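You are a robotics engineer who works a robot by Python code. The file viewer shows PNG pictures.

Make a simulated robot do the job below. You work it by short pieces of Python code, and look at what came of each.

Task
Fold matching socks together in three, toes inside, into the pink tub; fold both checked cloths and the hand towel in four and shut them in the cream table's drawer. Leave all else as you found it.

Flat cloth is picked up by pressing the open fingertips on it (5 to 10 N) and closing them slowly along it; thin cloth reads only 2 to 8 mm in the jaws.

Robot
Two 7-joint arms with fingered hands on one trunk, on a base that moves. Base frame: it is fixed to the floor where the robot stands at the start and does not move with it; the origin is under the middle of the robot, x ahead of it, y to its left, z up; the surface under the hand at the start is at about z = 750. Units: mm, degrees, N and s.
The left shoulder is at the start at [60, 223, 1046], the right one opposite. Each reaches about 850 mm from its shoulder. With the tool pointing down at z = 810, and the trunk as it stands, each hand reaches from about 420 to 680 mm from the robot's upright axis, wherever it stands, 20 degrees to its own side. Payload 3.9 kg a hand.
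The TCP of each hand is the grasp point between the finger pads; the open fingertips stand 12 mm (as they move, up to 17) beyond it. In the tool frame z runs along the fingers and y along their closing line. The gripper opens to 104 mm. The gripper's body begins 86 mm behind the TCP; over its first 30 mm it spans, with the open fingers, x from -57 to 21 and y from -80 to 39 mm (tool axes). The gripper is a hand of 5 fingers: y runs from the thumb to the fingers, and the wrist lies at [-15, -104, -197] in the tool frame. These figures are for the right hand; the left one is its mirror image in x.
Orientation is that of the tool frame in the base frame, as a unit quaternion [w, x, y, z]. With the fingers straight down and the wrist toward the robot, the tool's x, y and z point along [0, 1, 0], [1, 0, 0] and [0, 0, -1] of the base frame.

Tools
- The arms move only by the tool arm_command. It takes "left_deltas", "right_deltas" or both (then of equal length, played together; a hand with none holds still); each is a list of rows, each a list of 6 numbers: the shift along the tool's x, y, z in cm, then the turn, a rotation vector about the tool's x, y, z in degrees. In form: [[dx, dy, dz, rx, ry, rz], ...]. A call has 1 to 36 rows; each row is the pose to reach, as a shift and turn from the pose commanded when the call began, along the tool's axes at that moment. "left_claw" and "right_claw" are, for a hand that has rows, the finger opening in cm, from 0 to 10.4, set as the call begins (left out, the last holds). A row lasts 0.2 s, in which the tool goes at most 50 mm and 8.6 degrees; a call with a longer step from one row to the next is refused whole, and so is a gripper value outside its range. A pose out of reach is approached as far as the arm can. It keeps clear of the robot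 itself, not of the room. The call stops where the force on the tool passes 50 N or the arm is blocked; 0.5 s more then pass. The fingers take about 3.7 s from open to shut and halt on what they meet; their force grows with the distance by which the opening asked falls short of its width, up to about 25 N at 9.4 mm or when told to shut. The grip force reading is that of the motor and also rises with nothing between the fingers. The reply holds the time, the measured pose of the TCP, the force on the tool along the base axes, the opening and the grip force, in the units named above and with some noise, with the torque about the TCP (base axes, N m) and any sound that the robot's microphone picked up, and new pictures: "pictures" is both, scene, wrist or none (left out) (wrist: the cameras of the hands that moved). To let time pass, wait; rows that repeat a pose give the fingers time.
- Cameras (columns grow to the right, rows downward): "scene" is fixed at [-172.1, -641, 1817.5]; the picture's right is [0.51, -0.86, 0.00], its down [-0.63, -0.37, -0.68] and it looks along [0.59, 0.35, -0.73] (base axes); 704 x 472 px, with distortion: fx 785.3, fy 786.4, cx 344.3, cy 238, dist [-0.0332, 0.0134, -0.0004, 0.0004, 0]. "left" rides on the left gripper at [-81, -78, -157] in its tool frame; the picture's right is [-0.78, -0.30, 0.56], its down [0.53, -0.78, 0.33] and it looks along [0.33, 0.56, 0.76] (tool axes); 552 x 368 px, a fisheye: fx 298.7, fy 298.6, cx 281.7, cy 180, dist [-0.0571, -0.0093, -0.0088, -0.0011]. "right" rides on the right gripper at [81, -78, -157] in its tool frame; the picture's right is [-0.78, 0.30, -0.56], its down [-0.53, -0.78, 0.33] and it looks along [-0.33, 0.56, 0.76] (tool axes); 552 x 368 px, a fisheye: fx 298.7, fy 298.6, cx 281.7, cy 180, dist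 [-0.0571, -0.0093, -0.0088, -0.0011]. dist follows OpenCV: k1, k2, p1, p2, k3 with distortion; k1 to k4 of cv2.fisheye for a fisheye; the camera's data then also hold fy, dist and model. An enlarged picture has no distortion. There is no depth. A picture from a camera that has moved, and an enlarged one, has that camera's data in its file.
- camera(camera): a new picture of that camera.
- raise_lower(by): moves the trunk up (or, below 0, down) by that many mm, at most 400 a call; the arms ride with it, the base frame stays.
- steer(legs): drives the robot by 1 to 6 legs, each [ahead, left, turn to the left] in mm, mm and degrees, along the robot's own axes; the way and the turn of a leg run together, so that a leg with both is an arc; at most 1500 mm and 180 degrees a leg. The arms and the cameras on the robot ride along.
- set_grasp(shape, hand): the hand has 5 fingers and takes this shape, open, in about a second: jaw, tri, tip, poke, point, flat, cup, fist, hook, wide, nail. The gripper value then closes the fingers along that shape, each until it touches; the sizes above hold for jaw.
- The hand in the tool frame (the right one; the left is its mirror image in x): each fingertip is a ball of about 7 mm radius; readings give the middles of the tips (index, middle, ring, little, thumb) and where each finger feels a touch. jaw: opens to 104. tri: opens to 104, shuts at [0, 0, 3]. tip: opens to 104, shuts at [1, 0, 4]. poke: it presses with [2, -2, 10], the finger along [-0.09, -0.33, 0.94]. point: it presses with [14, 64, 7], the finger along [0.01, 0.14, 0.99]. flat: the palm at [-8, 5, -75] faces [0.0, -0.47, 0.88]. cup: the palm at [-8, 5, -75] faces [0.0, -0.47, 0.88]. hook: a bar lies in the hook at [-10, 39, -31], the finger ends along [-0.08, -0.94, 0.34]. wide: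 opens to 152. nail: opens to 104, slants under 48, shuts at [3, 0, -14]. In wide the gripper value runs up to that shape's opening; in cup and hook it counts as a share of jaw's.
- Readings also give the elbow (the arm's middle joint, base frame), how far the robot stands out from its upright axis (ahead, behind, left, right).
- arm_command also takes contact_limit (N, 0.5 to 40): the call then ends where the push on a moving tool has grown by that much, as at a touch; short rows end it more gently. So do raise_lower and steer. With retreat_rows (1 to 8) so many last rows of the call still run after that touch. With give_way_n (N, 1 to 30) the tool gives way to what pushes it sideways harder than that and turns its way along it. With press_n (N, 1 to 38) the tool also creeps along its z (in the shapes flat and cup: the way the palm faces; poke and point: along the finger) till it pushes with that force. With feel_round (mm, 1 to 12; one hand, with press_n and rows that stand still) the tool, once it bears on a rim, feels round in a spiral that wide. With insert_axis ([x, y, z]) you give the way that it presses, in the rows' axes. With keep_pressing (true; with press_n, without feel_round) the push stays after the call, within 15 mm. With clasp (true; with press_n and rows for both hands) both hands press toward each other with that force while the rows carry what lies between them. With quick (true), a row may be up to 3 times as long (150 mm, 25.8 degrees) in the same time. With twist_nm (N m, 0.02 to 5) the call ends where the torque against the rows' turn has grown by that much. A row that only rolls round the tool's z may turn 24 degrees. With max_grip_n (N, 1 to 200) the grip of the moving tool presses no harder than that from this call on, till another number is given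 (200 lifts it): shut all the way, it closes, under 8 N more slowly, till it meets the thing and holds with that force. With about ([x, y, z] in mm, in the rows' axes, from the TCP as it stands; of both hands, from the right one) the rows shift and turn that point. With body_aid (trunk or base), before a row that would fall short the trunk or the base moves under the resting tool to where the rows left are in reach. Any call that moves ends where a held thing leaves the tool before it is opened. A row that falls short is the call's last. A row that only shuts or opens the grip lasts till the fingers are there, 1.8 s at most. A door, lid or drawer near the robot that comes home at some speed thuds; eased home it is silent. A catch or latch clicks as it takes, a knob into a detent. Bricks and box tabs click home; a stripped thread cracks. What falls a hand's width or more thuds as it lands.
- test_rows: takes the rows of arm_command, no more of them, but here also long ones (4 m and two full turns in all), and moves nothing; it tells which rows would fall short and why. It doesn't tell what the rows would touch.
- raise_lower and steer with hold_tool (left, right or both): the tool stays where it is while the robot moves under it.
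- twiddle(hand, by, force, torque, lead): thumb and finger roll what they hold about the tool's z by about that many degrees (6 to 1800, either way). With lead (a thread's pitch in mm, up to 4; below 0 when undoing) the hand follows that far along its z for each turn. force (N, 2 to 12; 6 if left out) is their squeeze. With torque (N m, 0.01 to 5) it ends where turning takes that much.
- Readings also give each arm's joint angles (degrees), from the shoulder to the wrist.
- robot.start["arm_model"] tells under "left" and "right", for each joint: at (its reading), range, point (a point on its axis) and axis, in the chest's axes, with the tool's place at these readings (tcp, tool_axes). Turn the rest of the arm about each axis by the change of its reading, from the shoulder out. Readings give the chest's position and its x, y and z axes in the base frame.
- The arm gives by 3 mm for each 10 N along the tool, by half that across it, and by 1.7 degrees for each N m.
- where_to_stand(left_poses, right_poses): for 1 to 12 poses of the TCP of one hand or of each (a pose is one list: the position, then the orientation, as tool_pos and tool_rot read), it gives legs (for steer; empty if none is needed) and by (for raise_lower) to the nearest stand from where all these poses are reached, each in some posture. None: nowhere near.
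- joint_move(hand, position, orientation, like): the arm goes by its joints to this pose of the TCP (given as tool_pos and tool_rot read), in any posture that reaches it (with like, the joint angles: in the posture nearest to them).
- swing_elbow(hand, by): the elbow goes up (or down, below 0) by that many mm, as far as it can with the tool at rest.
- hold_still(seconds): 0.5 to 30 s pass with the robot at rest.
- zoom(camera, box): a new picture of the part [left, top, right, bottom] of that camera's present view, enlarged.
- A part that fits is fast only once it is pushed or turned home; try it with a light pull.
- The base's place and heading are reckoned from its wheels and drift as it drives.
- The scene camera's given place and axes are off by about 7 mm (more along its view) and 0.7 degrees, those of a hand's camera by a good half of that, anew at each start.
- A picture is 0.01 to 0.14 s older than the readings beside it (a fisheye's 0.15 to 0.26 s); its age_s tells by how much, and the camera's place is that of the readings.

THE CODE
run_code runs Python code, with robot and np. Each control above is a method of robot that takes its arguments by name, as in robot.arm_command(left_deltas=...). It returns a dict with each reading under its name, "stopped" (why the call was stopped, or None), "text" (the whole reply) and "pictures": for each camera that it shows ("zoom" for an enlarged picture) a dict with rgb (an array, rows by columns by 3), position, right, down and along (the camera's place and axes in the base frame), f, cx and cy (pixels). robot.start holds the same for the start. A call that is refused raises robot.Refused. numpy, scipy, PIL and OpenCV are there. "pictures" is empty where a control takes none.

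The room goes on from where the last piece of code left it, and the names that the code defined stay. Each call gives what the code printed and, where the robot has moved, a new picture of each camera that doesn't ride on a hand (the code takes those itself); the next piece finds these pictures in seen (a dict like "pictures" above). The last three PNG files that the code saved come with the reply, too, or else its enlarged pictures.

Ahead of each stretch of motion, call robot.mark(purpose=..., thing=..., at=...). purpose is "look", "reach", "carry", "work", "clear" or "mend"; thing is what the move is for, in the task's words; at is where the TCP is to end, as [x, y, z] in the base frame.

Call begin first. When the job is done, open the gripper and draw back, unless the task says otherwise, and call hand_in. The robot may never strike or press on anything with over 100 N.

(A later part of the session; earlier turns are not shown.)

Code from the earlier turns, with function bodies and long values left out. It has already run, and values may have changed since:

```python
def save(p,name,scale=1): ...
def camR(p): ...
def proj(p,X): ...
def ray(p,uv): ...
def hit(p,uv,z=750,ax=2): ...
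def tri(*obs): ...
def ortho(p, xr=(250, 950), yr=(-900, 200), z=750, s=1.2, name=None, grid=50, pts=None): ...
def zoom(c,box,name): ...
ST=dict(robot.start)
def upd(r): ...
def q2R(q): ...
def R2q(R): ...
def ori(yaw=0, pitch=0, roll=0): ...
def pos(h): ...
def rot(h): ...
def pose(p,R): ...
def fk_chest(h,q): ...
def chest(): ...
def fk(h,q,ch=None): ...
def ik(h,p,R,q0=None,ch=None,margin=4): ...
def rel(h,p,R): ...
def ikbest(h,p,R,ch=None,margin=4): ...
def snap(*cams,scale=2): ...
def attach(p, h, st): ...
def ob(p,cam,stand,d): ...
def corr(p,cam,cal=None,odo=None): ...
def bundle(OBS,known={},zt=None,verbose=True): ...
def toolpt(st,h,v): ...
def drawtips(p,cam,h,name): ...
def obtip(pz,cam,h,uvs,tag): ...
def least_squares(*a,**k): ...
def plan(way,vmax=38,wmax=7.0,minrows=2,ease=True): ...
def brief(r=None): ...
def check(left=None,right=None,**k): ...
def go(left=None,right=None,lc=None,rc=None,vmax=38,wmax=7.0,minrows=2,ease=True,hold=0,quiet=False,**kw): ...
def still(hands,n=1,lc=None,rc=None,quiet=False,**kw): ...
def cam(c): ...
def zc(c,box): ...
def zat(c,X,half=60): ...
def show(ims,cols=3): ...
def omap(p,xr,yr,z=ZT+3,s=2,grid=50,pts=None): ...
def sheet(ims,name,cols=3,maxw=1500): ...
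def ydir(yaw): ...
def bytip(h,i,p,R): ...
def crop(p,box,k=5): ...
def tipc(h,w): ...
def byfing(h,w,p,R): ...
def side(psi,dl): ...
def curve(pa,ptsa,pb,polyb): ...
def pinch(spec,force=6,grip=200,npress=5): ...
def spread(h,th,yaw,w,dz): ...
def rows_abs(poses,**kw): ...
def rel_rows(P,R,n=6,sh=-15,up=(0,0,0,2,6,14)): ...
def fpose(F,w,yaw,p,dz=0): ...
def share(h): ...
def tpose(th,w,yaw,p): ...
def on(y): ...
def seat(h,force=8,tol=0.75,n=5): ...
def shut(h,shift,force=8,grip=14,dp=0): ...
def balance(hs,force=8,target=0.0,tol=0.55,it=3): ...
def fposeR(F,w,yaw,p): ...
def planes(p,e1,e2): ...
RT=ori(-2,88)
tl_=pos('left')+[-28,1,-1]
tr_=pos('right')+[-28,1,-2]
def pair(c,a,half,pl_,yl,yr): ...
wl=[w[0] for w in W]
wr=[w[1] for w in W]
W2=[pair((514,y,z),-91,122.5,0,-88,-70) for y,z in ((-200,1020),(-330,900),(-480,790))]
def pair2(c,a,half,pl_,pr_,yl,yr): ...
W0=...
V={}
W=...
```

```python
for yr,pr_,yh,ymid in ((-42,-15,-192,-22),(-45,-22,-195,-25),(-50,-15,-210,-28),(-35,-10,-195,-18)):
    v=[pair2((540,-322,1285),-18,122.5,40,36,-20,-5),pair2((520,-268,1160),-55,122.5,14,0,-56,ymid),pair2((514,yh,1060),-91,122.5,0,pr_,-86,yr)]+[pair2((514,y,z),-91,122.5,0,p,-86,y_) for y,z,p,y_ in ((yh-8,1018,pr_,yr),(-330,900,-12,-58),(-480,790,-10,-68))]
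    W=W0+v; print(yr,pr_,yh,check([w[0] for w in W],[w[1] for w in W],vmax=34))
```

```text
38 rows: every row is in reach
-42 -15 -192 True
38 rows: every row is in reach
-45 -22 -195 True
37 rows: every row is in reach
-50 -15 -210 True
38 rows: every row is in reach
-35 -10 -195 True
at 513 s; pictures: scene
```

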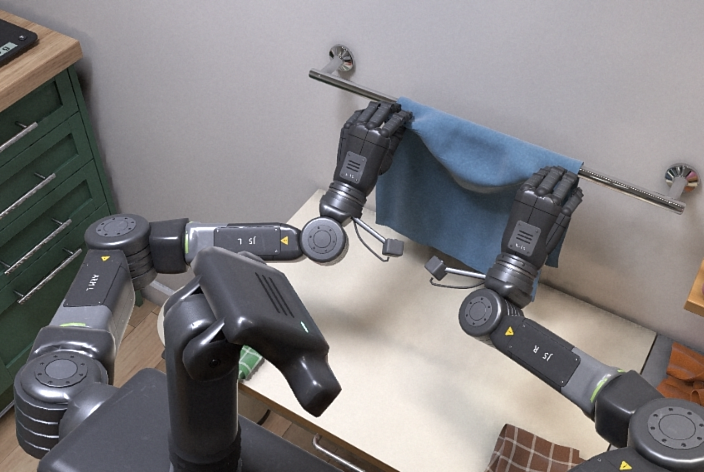

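```python
v=[pair2((540,-322,1285),-18,122.5,40,36,-20,-5),pair2((520,-268,1165),-55,122.5,14,0,-56,-23),pair2((514,-197,1070),-91,122.5,0,-18,-86,-44)]
W=W0+v; wl=[w[0] for w in W]; wr=[w[1] for w in W]
if check(wl,wr,vmax=30):
    robot.mark(purpose='carry',thing='hand towel',at=[float(x) for x in wr[-1][0]])
    r=go(wl,wr,lc=0,rc=0,vmax=30,hold=3,max_grip_n=15)
    pl=cam('left'); pr=cam('right')
    show([pl,pr],2)
```

```text
28 rows: every row is in reach
left [ 636.3 -199.1 1071.2] yaw/pitch/roll [-86.2  -0.    0. ] F [-0.2, 0.7, 0.0] w 2.9 g 15.2 elb [381.0, -45.0, 1125.0]
right [ 391.2 -194.  1069. ] yaw/pitch/roll [-44.  -17.8  -0.3] F [0.1, 0.0, 0.1] w 0.0 g 15.2 elb [302.0, -476.0, 1257.0]
  > left_mean force: [-0.22, 0.5, -0.15]
  > right_mean force: [0.05, -0.01, -0.06]
  > left joints allow a turn about the tool's z of: [10.0, -150.0]
  > right joints allow a turn about the tool's z of: [0.0, -210.0]
at 520 s; pictures: scene, v165.png
```

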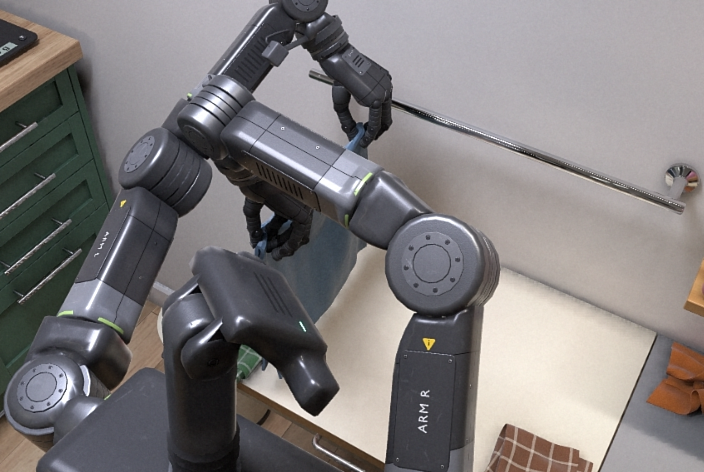

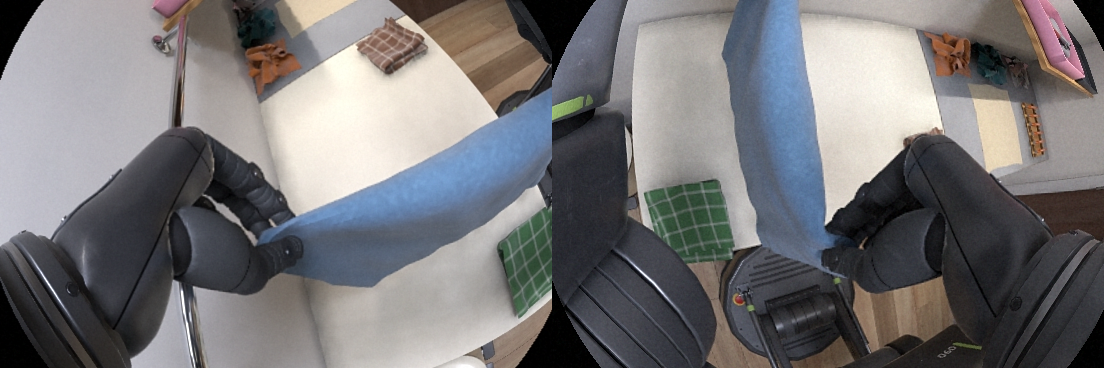

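```python
print(tri((pl,(373,286)),(pr,(171,47))),tri((pl,(537,186)),(pr,(209,243))))
zl=zc('left',[260,130,552,330]); zr=zc('right',[140,10,320,290]); z1=zc('scene',[230,200,400,400])
show([zl,zr,z1],2)
```

```text
(array([ 648.2, -173.9,  859. ]), [0.8, 0.8]) (array([ 349.4, -192.8,  761.9]), [4.2, 4.2])
at 520 s; pictures: v166.png
```

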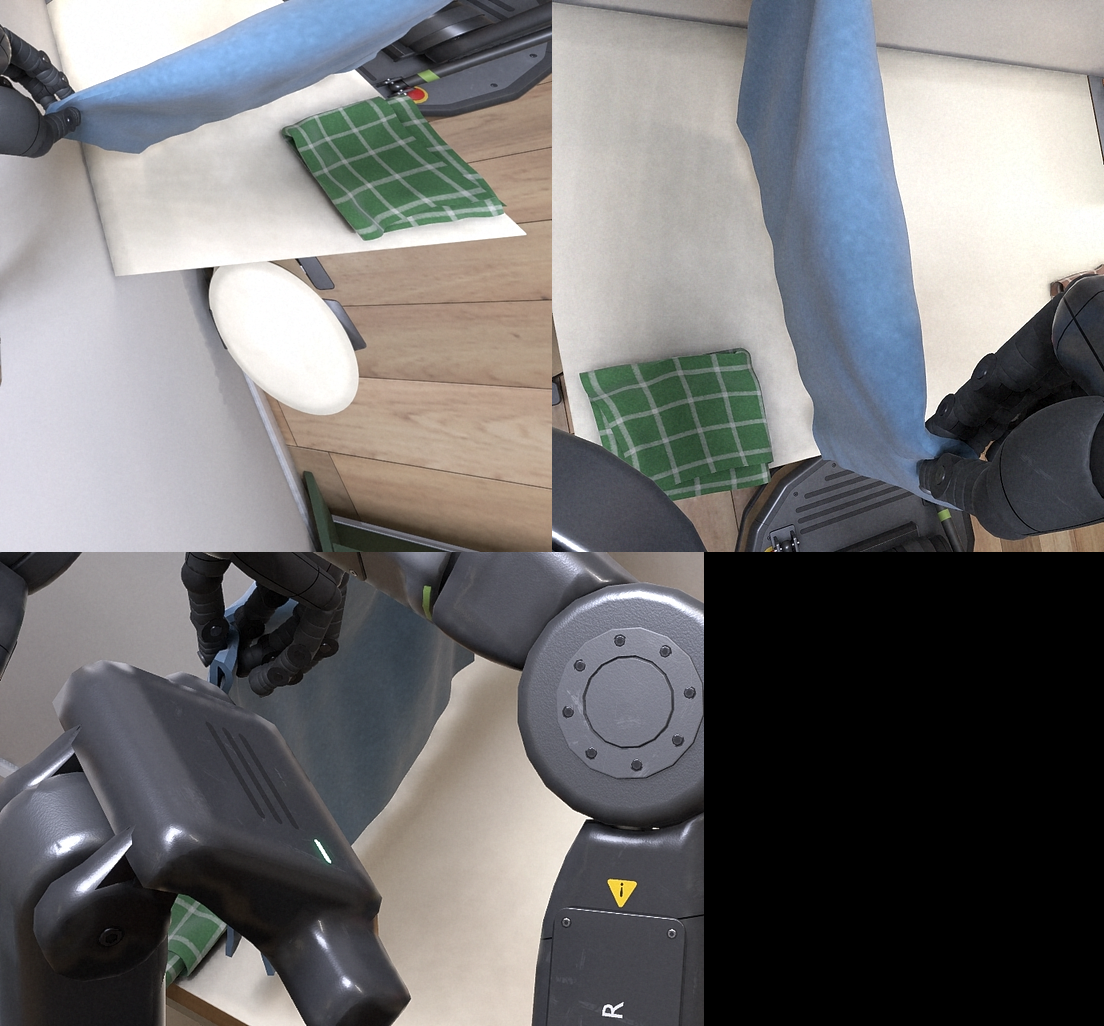

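```python
z2=zc('scene',[255,340,315,400]); z3=zc('scene',[320,215,390,275]); show([z2,z3],2)
for uv in ((228,404),(270,423)):
    print([hit(z1,uv,x,0).round() for x in (355,365,375)])
print(tri((z1,(228,404)),(zr,(268,457))))
```

```text
[array([ 355., -187.,  803.]), array([ 365., -178.,  784.]), array([ 375., -169.,  764.])]
[array([ 355., -220.,  806.]), array([ 365., -212.,  787.]), array([ 375., -204.,  768.])]
(array([ 352.4, -188.4,  807.9]), [0.4, 0.4])
at 520 s; pictures: v167.png
```

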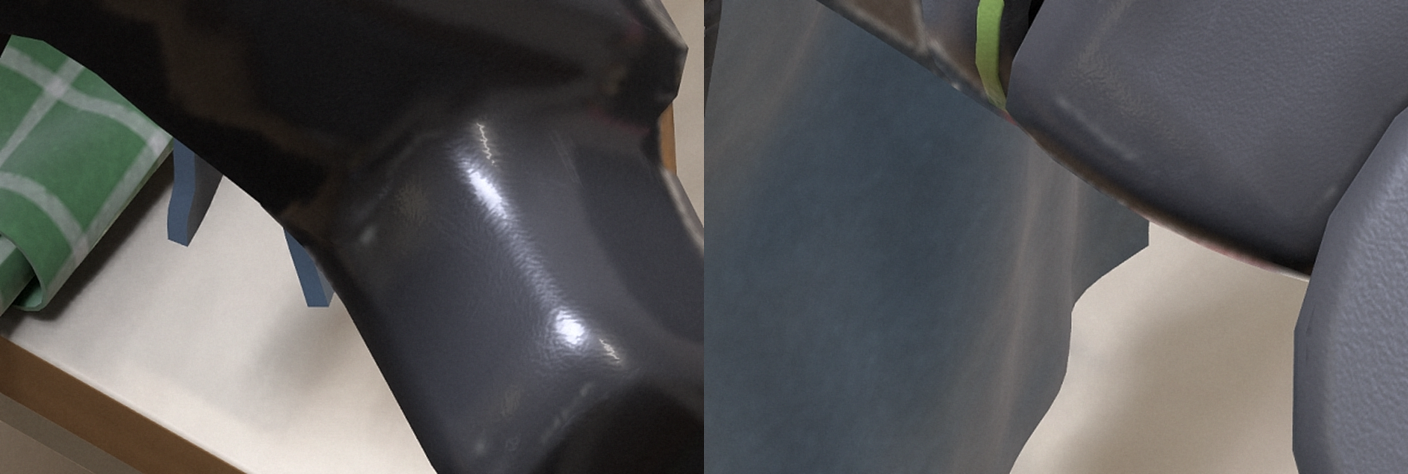

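```python
path=[(-196,1030,-18,-44,0),(-212,1003,-18,-46,0),(-272,950,-15,-53,0),(-345,888,-13,-60,0),(-420,830,-12,-66,-3),(-485,795,-12,-70,-5)]
W=[pair2((521,y,z),-91.2,122.5,pl_,pr_,-87,yr) for y,z,pr_,yr,pl_ in path]; wl=[w[0] for w in W]; wr=[w[1] for w in W]
if check(wl,wr,vmax=24):
    robot.mark(purpose='carry',thing='hand towel: lay it out doubled',at=[float(x) for x in wr[-1][0]])
    r=go(wl,wr,vmax=24)
    pl=cam('left'); pr=cam('right'); ps=cam('scene')
    show([pl,pr,np.array(omap(pl,(320,720),(-560,-140),z=758,s=1.3)),np.array(omap(pr,(320,720),(-560,-140),z=758,s=1.3))],2)
```

```text
20 rows: left hand would fall short: row 19, 20 (row 19: the arm is stretched; short by 17.0 mm and 0.0 degrees; no clear posture reaches the last pose from here; it does with the base 100.0 mm ahead and 0.0 to the left; it does with the tool turned by [2.0, -30.0, -3.0] degrees about the base axes; with body_aid the robot looks for a place from which the rows are in reach)
at 520 s; pictures: scene
```

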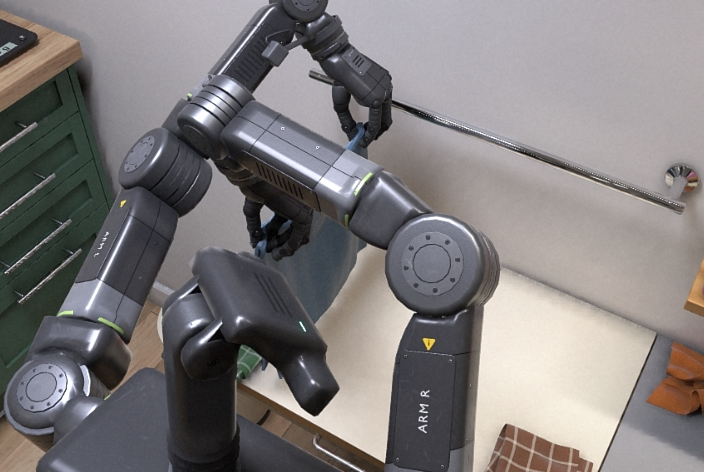

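```python
path=[(-196,1030,-18,-44,-86),(-212,1003,-18,-46,-86),(-272,950,-15,-53,-82),(-345,888,-13,-60,-76),(-420,830,-12,-66,-70),(-485,795,-12,-70,-66)]
W=[pair2((520,y,z),-91.2,122.5,0,pr_,yl,yr) for y,z,pr_,yr,yl in path]; wl=[w[0] for w in W]; wr=[w[1] for w in W]
e=pair2((520,-512,778),-91.2,122.5,0,-12,-64,-70); print(check(wl+[e[0]],wr+[e[1]],vmax=24))
if check(wl,wr,vmax=24):
    robot.mark(purpose='carry',thing='hand towel: lay it out doubled',at=[float(x) for x in wr[-1][0]])
    r=go(wl,wr,vmax=24)
    pl=cam('left'); pr=cam('right'); ps=cam('scene')
    show([pl,pr,np.array(omap(ps,(320,720),(-560,-140),z=758,s=1.3)),np.array(omap(pr,(320,720),(-560,-140),z=758,s=1.3))],2)
```

```text
21 rows: every row is in reach
True
20 rows: every row is in reach
left [ 640.8 -489.3  794.2] yaw/pitch/roll [-66.    0.1  -0.2] F [-0.1, 0.8, 0.3] w 2.6 g 14.9 elb [391.0, -176.0, 992.0]
right [ 397.6 -481.4  793.7] yaw/pitch/roll [-69.8 -12.2   0.2] F [0.0, 0.1, 0.4] w 0.0 g 15.3 elb [354.0, -701.0, 1145.0]
  > left joints allow a turn about the tool's z of: [10.0, -90.0]
  > right joints allow a turn about the tool's z of: [50.0, -110.0]
at 525 s; pictures: scene, v168.png
```

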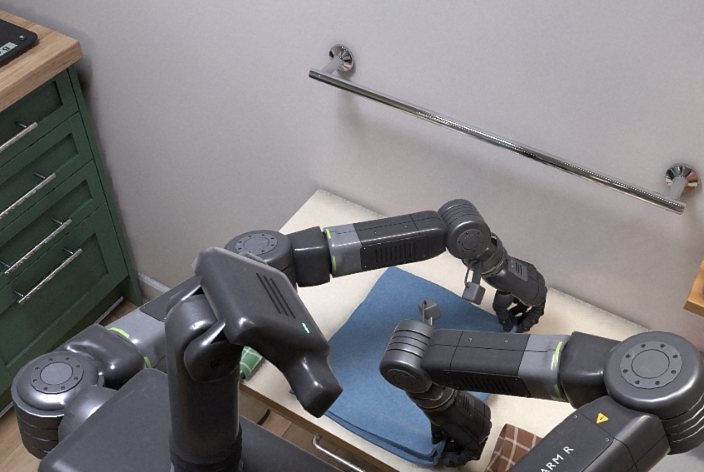

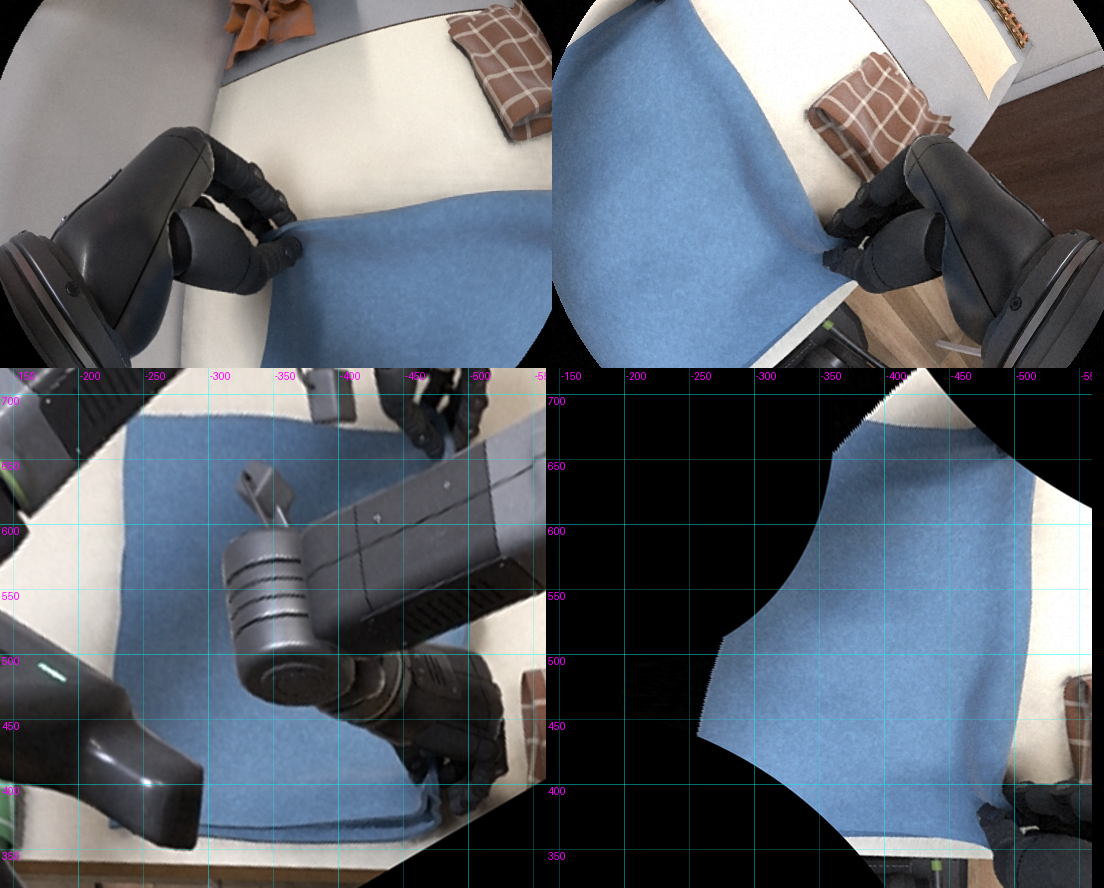

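```python
z2=zc('scene',[310,250,450,360]); z3=zc('scene',[280,370,460,472]); show([z2,z3],2)
```

```text
at 525 s; pictures: v169.png
```

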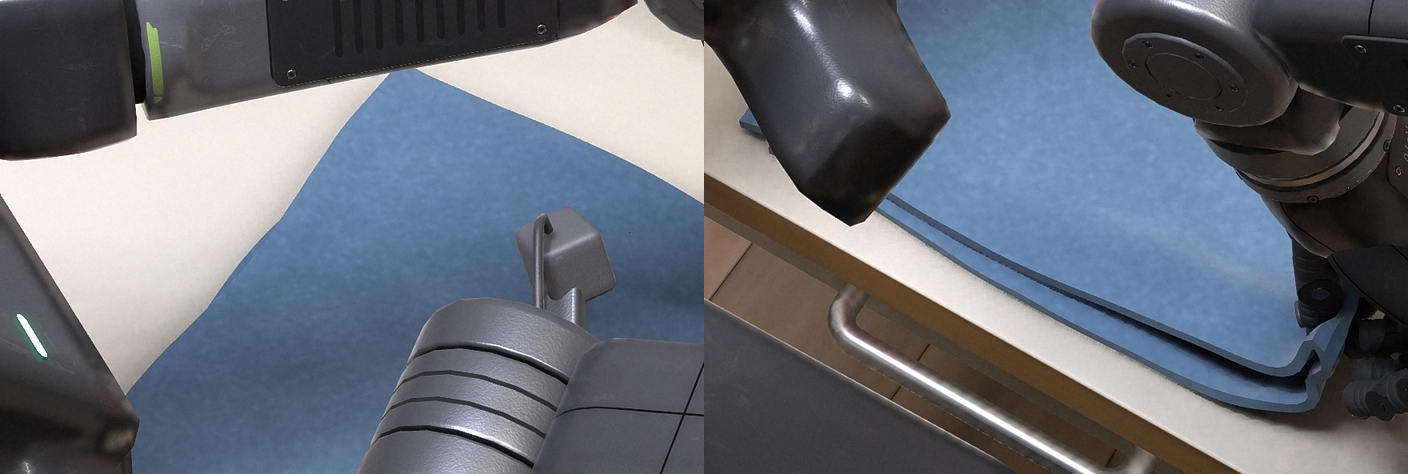

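```python
robot.mark(purpose='clear',thing='hand towel',at=[400,-507,800])
e=pair2((520,-495,779),-91.2,122.5,0,-12,-66,-70)
r=go([e[0]],[e[1]],vmax=10,quiet=True)
L=pos('left').copy(); Rr_=pos('right').copy(); RL=rot('left'); RR=rot('right')
up=[0,0,0,1,3,8,18]
r=rows_abs({'left':[(L+RL.apply([0,2.8*min(i+1,6),0])+[0,0,u],RL) for i,u in enumerate(up)],'right':[(Rr_+RR.apply([0,2.8*min(i+1,6),0])+[0,0,u],RR) for i,u in enumerate(up)]},left_claw=3.6,right_claw=3.6)
wl=[([644,-480,835],ori(-58)),([646,-360,845],ori(-32)),([645,-272,812],ori(-8))]
wr=[([415,-500,838],ori(-58,-10)),([520,-500,848],ori(-22,-4)),([640,-478,812],ori(6))]
if check(wl,wr):
    robot.mark(purpose='reach',thing='hand towel, far corners',at=[640,-478,812])
    r=go(wl,wr,lc=5.0,rc=5.0)
    pl=cam('left'); pr=cam('right'); ps=cam('scene')
    tl=[toolpt(ST,'left',t) for t in ST['left_fingertips']]; tr=[toolpt(ST,'right',t) for t in ST['right_fingertips']]
    show([pl,pr,np.array(omap(pl,(540,720),(-540,-200),z=758,s=2,grid=20,pts=tl+tr)),np.array(omap(pr,(540,720),(-540,-200),z=758,s=2,grid=20,pts=tl+tr))],2)
```

```text
left [ 649.5 -511.7  797.7] yaw/pitch/roll [-66.1  -0.1   0.2] F [0.1, 0.6, 0.1] w 36.5 g 0.1 elb [385.0, -215.0, 1005.0]
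right [ 403.5 -508.2  793.8] yaw/pitch/roll [-70.2 -12.2   0.2] F [-0.3, 0.0, 0.4] w 37.4 g 0.1 elb [342.0, -726.0, 1144.0]
  > left joints allow a turn about the tool's z of: [0.0, -80.0]
  > right joints allow a turn about the tool's z of: [20.0, -100.0]
14 rows: every row is in reach
left [ 645.  -271.1  811.5] yaw/pitch/roll [-8.1  0.  -0.2] F [0.2, 0.3, 0.3] w 48.6 g 0.1 elb [371.0, 9.0, 1035.0]
right [ 639.9 -477.2  811.1] yaw/pitch/roll [ 6.  -0.2  0.1] F [-0.3, 0.2, 0.6] w 50.2 g 0.0 elb [353.0, -720.0, 1119.0]
  > left joints allow a turn about the tool's z of: [100.0, -100.0]
  > right joints allow a turn about the tool's z of: [120.0, -110.0]
at 533 s; pictures: scene, v170.png
```

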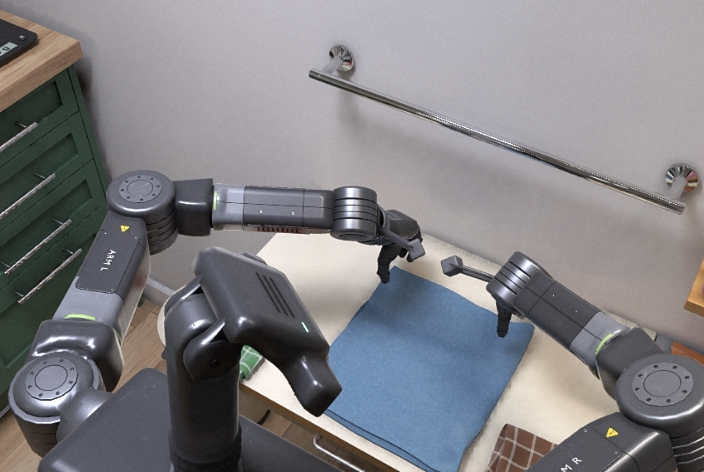

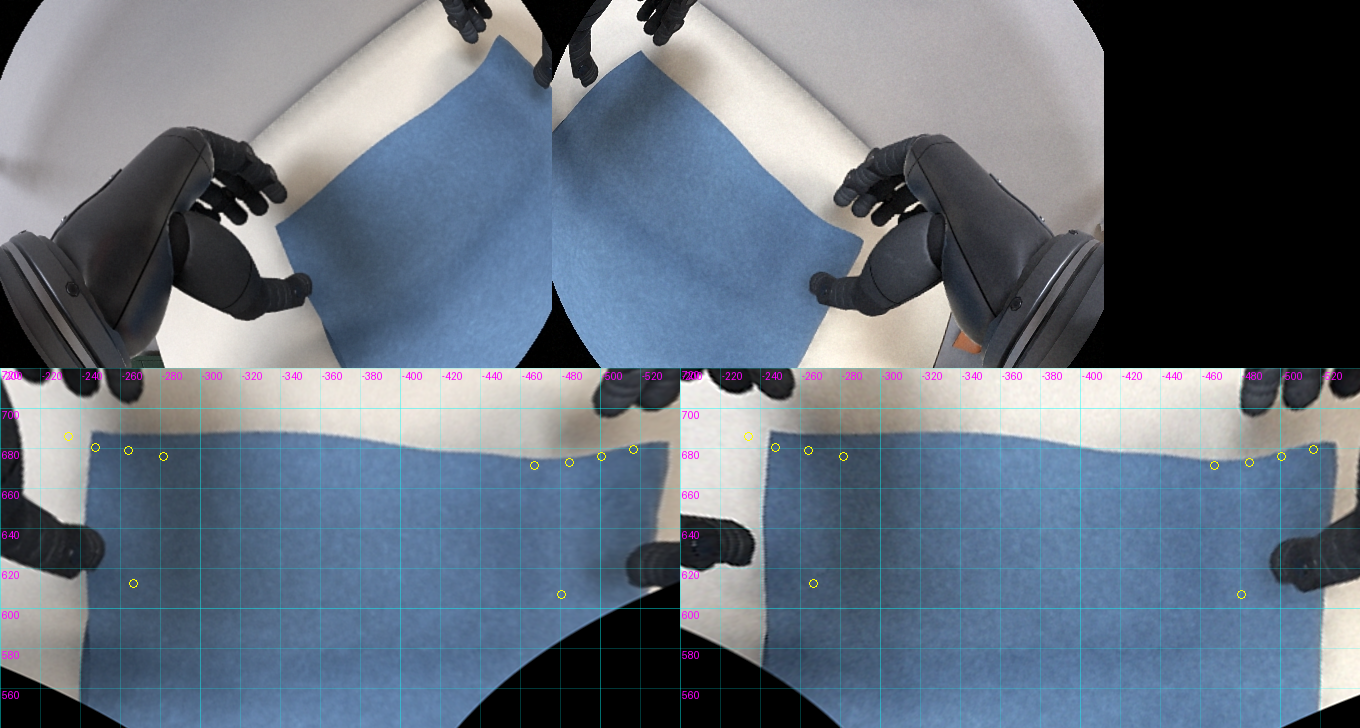

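```python
z3=zc('scene',[290,350,500,472]); show([z3,np.array(omap(z3,(330,480),(-560,-210),z=757,s=2,grid=20))],2)
wl=[([652.5,-282,775],ori(-6,-0.5))]; wr=[([642,-491,775],ori(5,-0.5))]
if check(wl,wr,vmax=14):
    robot.mark(purpose='reach',thing='hand towel, far corners',at=[642,-491,766])
    r=go(wl,wr,vmax=14,quiet=True)
    r=balance(['left','right'],8,target=0.1)
    tl=[toolpt(ST,'left',t) for t in ST['left_fingertips']]; tr=[toolpt(ST,'right',t) for t in ST['right_fingertips']]
    print(np.round(tl),np.round(tr)); show([zat('left',pos('left'),80),zat('right',pos('right'),80)],2)
```

```text
5 rows: every row is in reach
0 left z 765.8 F 6.0 q 0.19 d 0
0 right z 766.5 F 6.0 q -0.23 d 0
[[ 683. -292.  761.]
 [ 686. -275.  761.]
 [ 687. -258.  765.]
 [ 692. -244.  778.]
 [ 620. -278.  763.]] [[ 673. -482.  763.]
 [ 674. -499.  763.]
 [ 677. -515.  766.]
 [ 680. -531.  779.]
 [ 609. -494.  764.]]
at 536 s; pictures: scene, v171.png, v172.png
```

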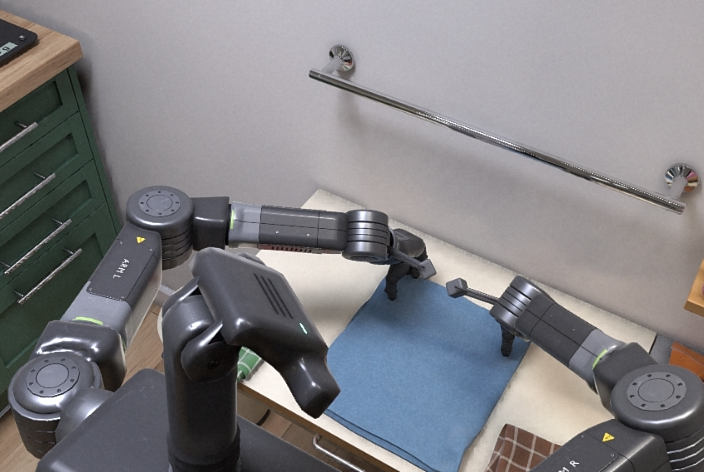

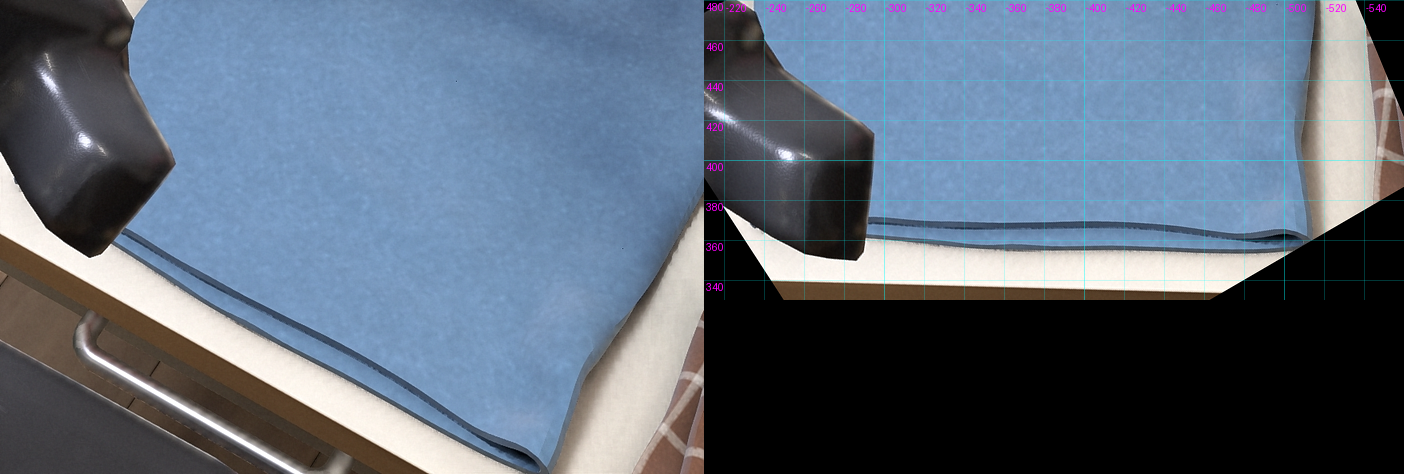

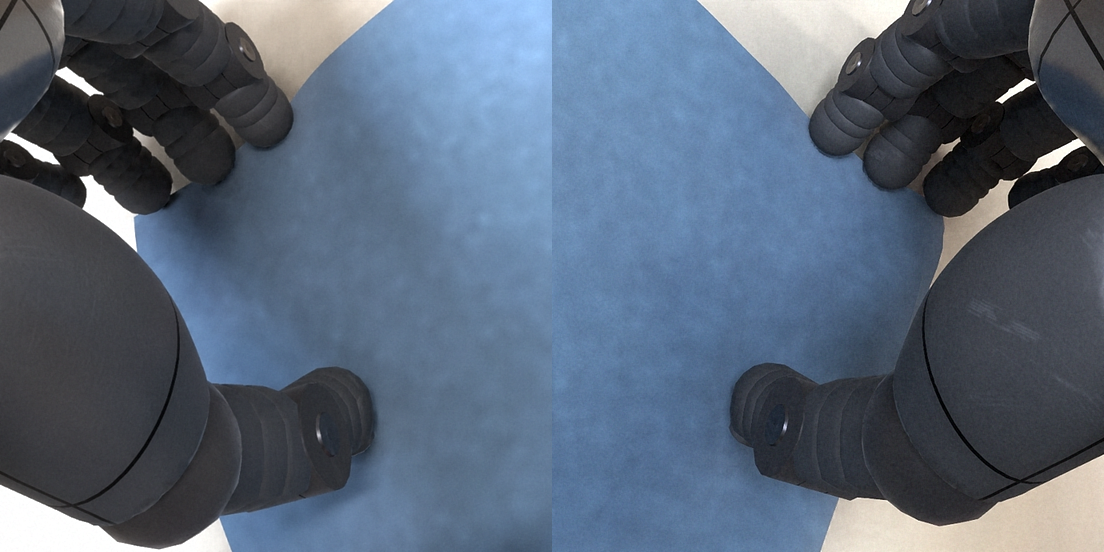

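```python
n=12
rows=[[0,-2.2*min(1,(i+1)/8),0,0,0,0] for i in range(n)]
r=upd(robot.arm_command(left_deltas=rows,right_deltas=rows,left_claw=0,right_claw=0,press_n=8,max_grip_n=15)); brief(r)
print(ST['left_fingertips'],ST['right_fingertips'])
L=pos('left').copy(); Rr_=pos('right').copy()
robot.mark(purpose='work',thing='hand towel: second fold',at=[float(Rr_[0]-12),float(Rr_[1]),808])
r=go([(L+[-2,0,17],ori(-6,1)),(L+[-12,0,42],ori(-6,5))],[(Rr_+[-2,0,17],ori(5,1)),(Rr_+[-12,0,42],ori(5,5))],vmax=14,hold=1)
pl=cam('left'); pr=cam('right'); z1=zc('scene',[340,240,560,400]); show([pl,pr,z1],2)
```

```text
left [ 630.5 -282.1  766.2] yaw/pitch/roll [-5.9 -0.4  0.1] F [-0.2, -2.4, 7.7] w 0.0 g 14.8 elb [372.0, -0.0, 1009.0]
right [ 621.1 -491.5  767.3] yaw/pitch/roll [ 5.2 -0.  -0.2] F [1.6, 2.4, 8.1] w 0.0 g 14.9 elb [351.0, -731.0, 1098.0]
  > left_mean force: [1.31, -1.23, 8.39]
  > right_mean force: [1.73, 1.99, 8.29]
  > left joints allow a turn about the tool's z of: [110.0, -100.0]
  > right joints allow a turn about the tool's z of: [130.0, -20.0]
[[-5.6, 7.1, 4.9], [10.9, 6.9, 4.0], [28.0, -0.1, 0.4], [42.9, 1.5, -12.7], [0.3, -12.1, 5.0]] [[7.0, 7.7, 5.2], [-12.5, 6.1, 4.8], [-28.1, 1.0, 0.2], [-42.9, 1.7, -11.4], [-0.5, -12.9, 4.2]]
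left [ 618.  -281.2  804. ] yaw/pitch/roll [-6.2  4.5  0. ] F [-0.2, -2.3, 0.4] w 0.0 g 14.7 elb [365.0, 18.0, 1021.0]
right [ 608.2 -492.5  804.9] yaw/pitch/roll [ 4.9  4.8 -0.1] F [0.2, 3.2, 0.2] w 0.0 g 14.8 elb [335.0, -752.0, 1112.0]
  > left joints allow a turn about the tool's z of: [130.0, -130.0]
  > right joints allow a turn about the tool's z of: [140.0, -30.0]
at 541 s; pictures: scene, v173.png
```

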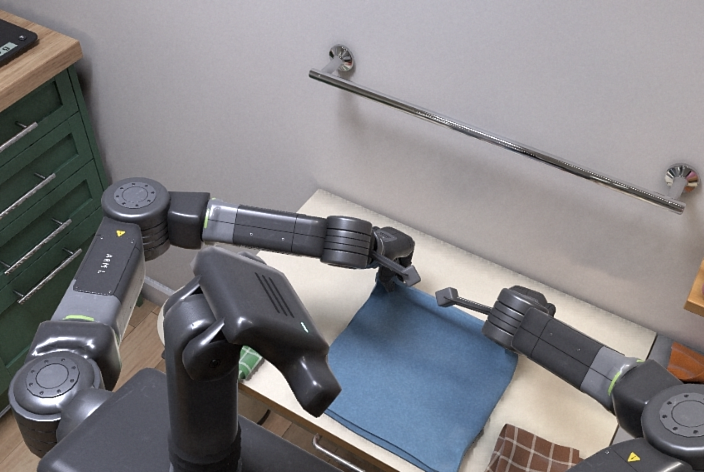

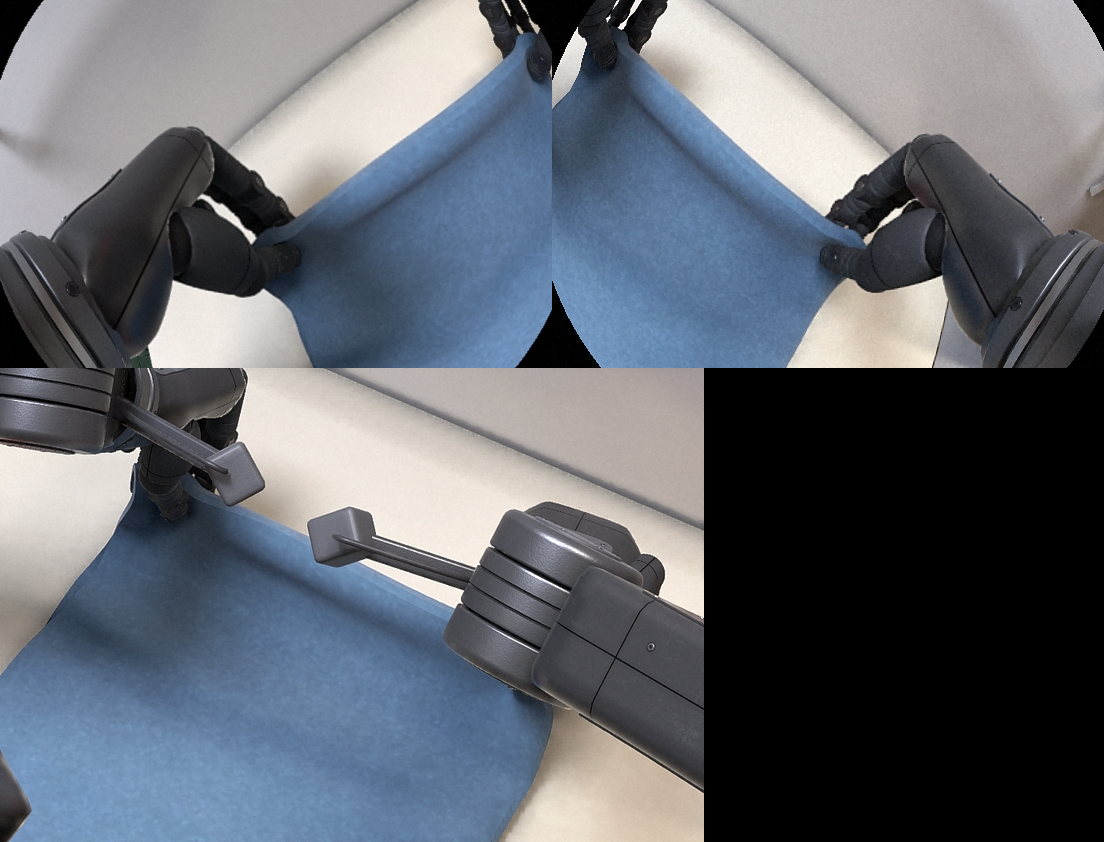

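```python
robot.mark(purpose='work',thing='hand towel: second fold',at=[418,-479,790])
r=go([([600,-281,832],ori(-6,10)),([578,-279,852],ori(-6,16))],[([591,-488,832],ori(5,10)),([570,-486,852],ori(5,16))],vmax=16,quiet=True)
r=upd(robot.steer(legs=[[-110,6,0]])); brief(r); print(ST['robot x, y, heading'])
wl=[([444,-270,830],ori(-7,27)),([428,-268,803],ori(-7,35)),([425,-268,790],ori(-7,37))]
wr=[([437,-478,830],ori(4,27)),([421,-477,803],ori(4,35)),([418,-477,790],ori(4,37))]
if not r['stopped'] and check(wl,wr,vmax=16):
    r=go(wl,wr,vmax=16)
pl=cam('left'); pr=cam('right'); z1=zc('scene',[280,300,520,472]); show([pl,pr,z1],2)
```

```text
left [ 470.3 -271.1  851.1] yaw/pitch/roll [-5.7 16.4  0.1] F [0.2, 0.4, 0.3] w 0.0 g 14.9 elb [243.0, 54.0, 1031.0]
right [ 461.7 -479.4  851.7] yaw/pitch/roll [ 4.9 15.7  0.1] F [-0.3, 0.6, 0.2] w 0.0 g 15.0 elb [204.0, -772.0, 1121.0]
[-96.6, -340.8, -0.4]
7 rows: every row is in reach
left [ 424.5 -267.8  790.9] yaw/pitch/roll [-7.2 36.7 -0. ] F [0.1, 0.8, 1.3] w 0.0 g 15.2 elb [220.0, 67.0, 960.0]
right [ 417.9 -476.5  790.7] yaw/pitch/roll [ 4.1 36.9 -0.2] F [-0.7, 0.7, 0.8] w 0.0 g 14.9 elb [212.0, -774.0, 1027.0]
  > left joints allow a turn about the tool's z of: [340.0, -50.0]
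  > right joints allow a turn about the tool's z of: [70.0, -90.0]
at 547 s; pictures: scene, v174.png
```

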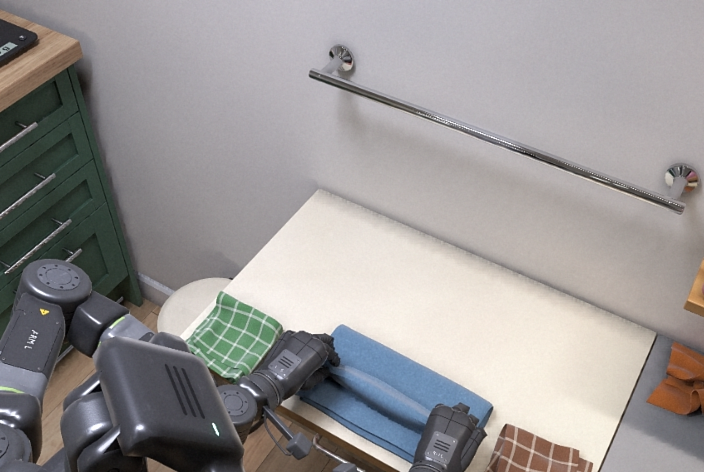

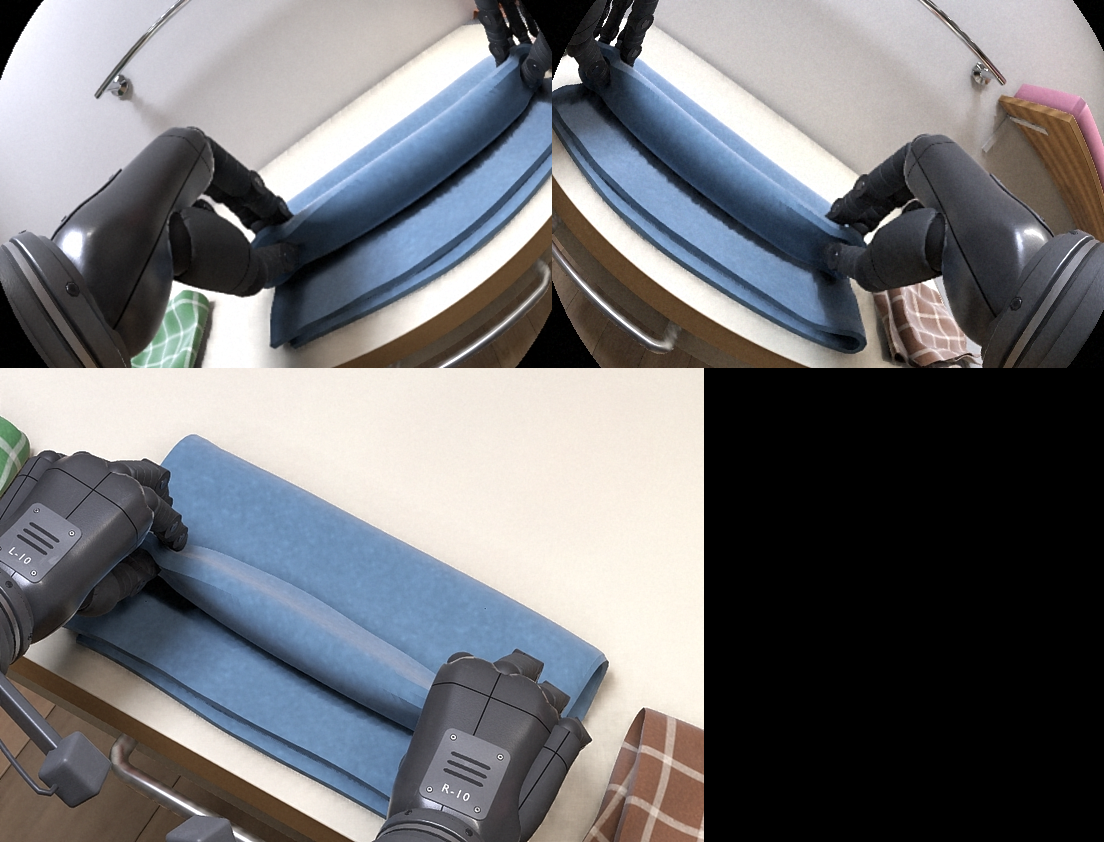

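```python
show([np.array(omap(z1,(330,560),(-560,-200),z=765,s=2,grid=20)),np.array(omap(pl,(330,560),(-560,-200),z=757,s=2,grid=20))],2)
print(hit(pl,(271,345),758).round(),hit(pl,(294,347),753).round(),hit(pr,(308,350),757).round())
print(hit(z1,(192,68),768).round(),hit(z1,(607,292),768).round())
```

```text
[ 374. -233.  758.] [ 370. -246.  753.] [ 362. -518.  757.]
[ 516. -234.  768.] [ 498. -515.  768.]
at 547 s; pictures: v175.png
```

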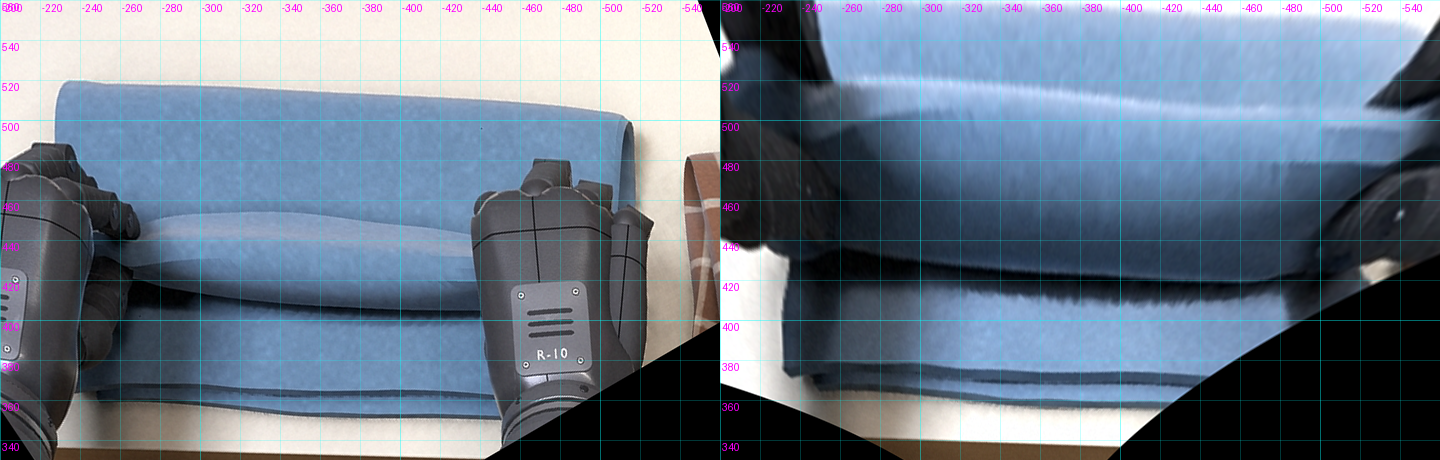

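```python
thl=toolpt(ST,'left',ST['left_fingertips'][4]); thr=toolpt(ST,'right',ST['right_fingertips'][4])
seq=[(0,0,9,37),(0,0,15,37),(-3,0,21,36),(-13,0,26,33),(-27,0,32,29),(-41,0,38,24),(-54,1,43,19),(-64,3,49,14),(-70,6,54,10),(-72,8,56,8)]
PL=[tpose(thl+[dx,0,dz],w,-7,p) for dx,dz,w,p in seq]; PR=[tpose(thr+[dx,0,dz],w,4,p) for dx,dz,w,p in seq]
t=robot.test_rows(left_deltas=[rel('left',*q) for q in PL],right_deltas=[rel('right',*q) for q in PR]); print(t['text'][:200])
if 'fall short' not in t['text']:
    robot.mark(purpose='clear',thing='hand towel',at=[float(v) for v in PR[-1][0]])
    r=rows_abs({'left':PL,'right':PR},left_claw=5.6,right_claw=5.6)
    pl=cam('left'); pr=cam('right'); z1=zc('scene',[280,300,520,472]); show([pl,pr,z1],2)
    print(np.round([toolpt(ST,'left',t) for t in ST['left_fingertips']]))
```

```text
every row is in reach
left fingertips at the last pose, as now bent (base frame): [[389.0, -277.0, 793.0], [390.0, -261.0, 793.0], [384.0, -243.0, 796.0], [386.0, -228.0, 810.0], [370.0, -268.0, 793.0
left [ 380.1 -270.7  796.8] yaw/pitch/roll [-6.8  8.4 -0.1] F [-0.1, 0.5, 0.5] w 56.6 g 0.1 elb [234.0, 62.0, 1001.0]
right [ 374.5 -475.   797.4] yaw/pitch/roll [4.  8.  0.3] F [-0.3, 0.1, 0.5] w 56.3 g 0.1 elb [204.0, -780.0, 1087.0]
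  > left joints allow a turn about the tool's z of: [240.0, -90.0]
  > right joints allow a turn about the tool's z of: [90.0, -50.0]
[[ 415. -280.  799.]
 [ 416. -264.  798.]
 [ 419. -247.  801.]
 [ 421. -232.  814.]
 [ 345. -267.  788.]]
at 550 s; pictures: scene, v176.png
```

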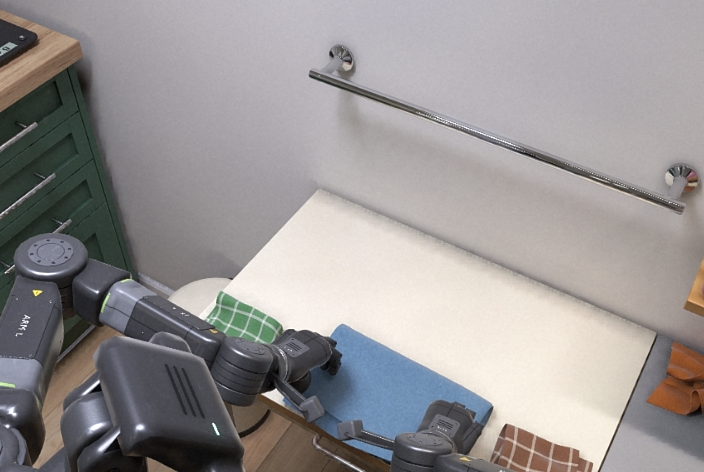

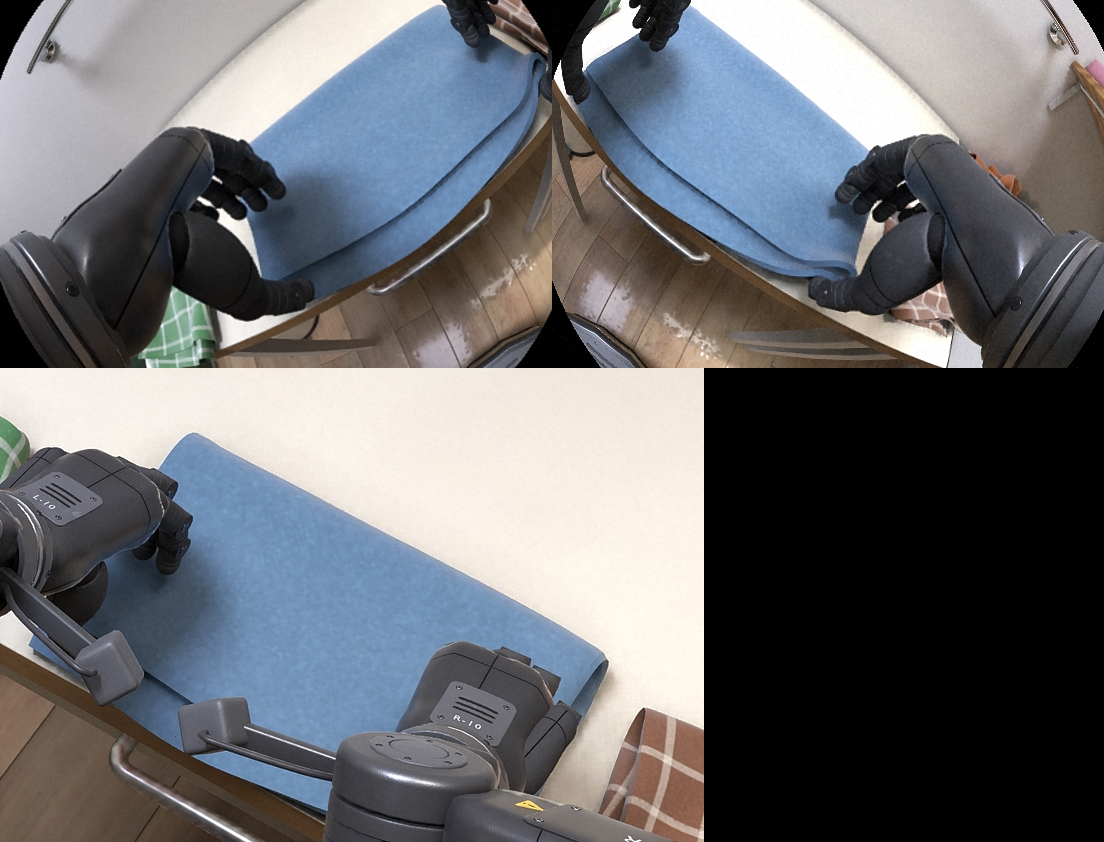

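```python
H1=zc('left',[350,170,520,320]); H2=zc('right',[30,140,190,290]); H3=zc('scene',[290,410,390,472])
show([H1,H2,H3,np.array(omap(pr,(320,540),(-560,-200),z=762,s=1.9,grid=20))],2)
```

```text
at 550 s; pictures: v177.png
```

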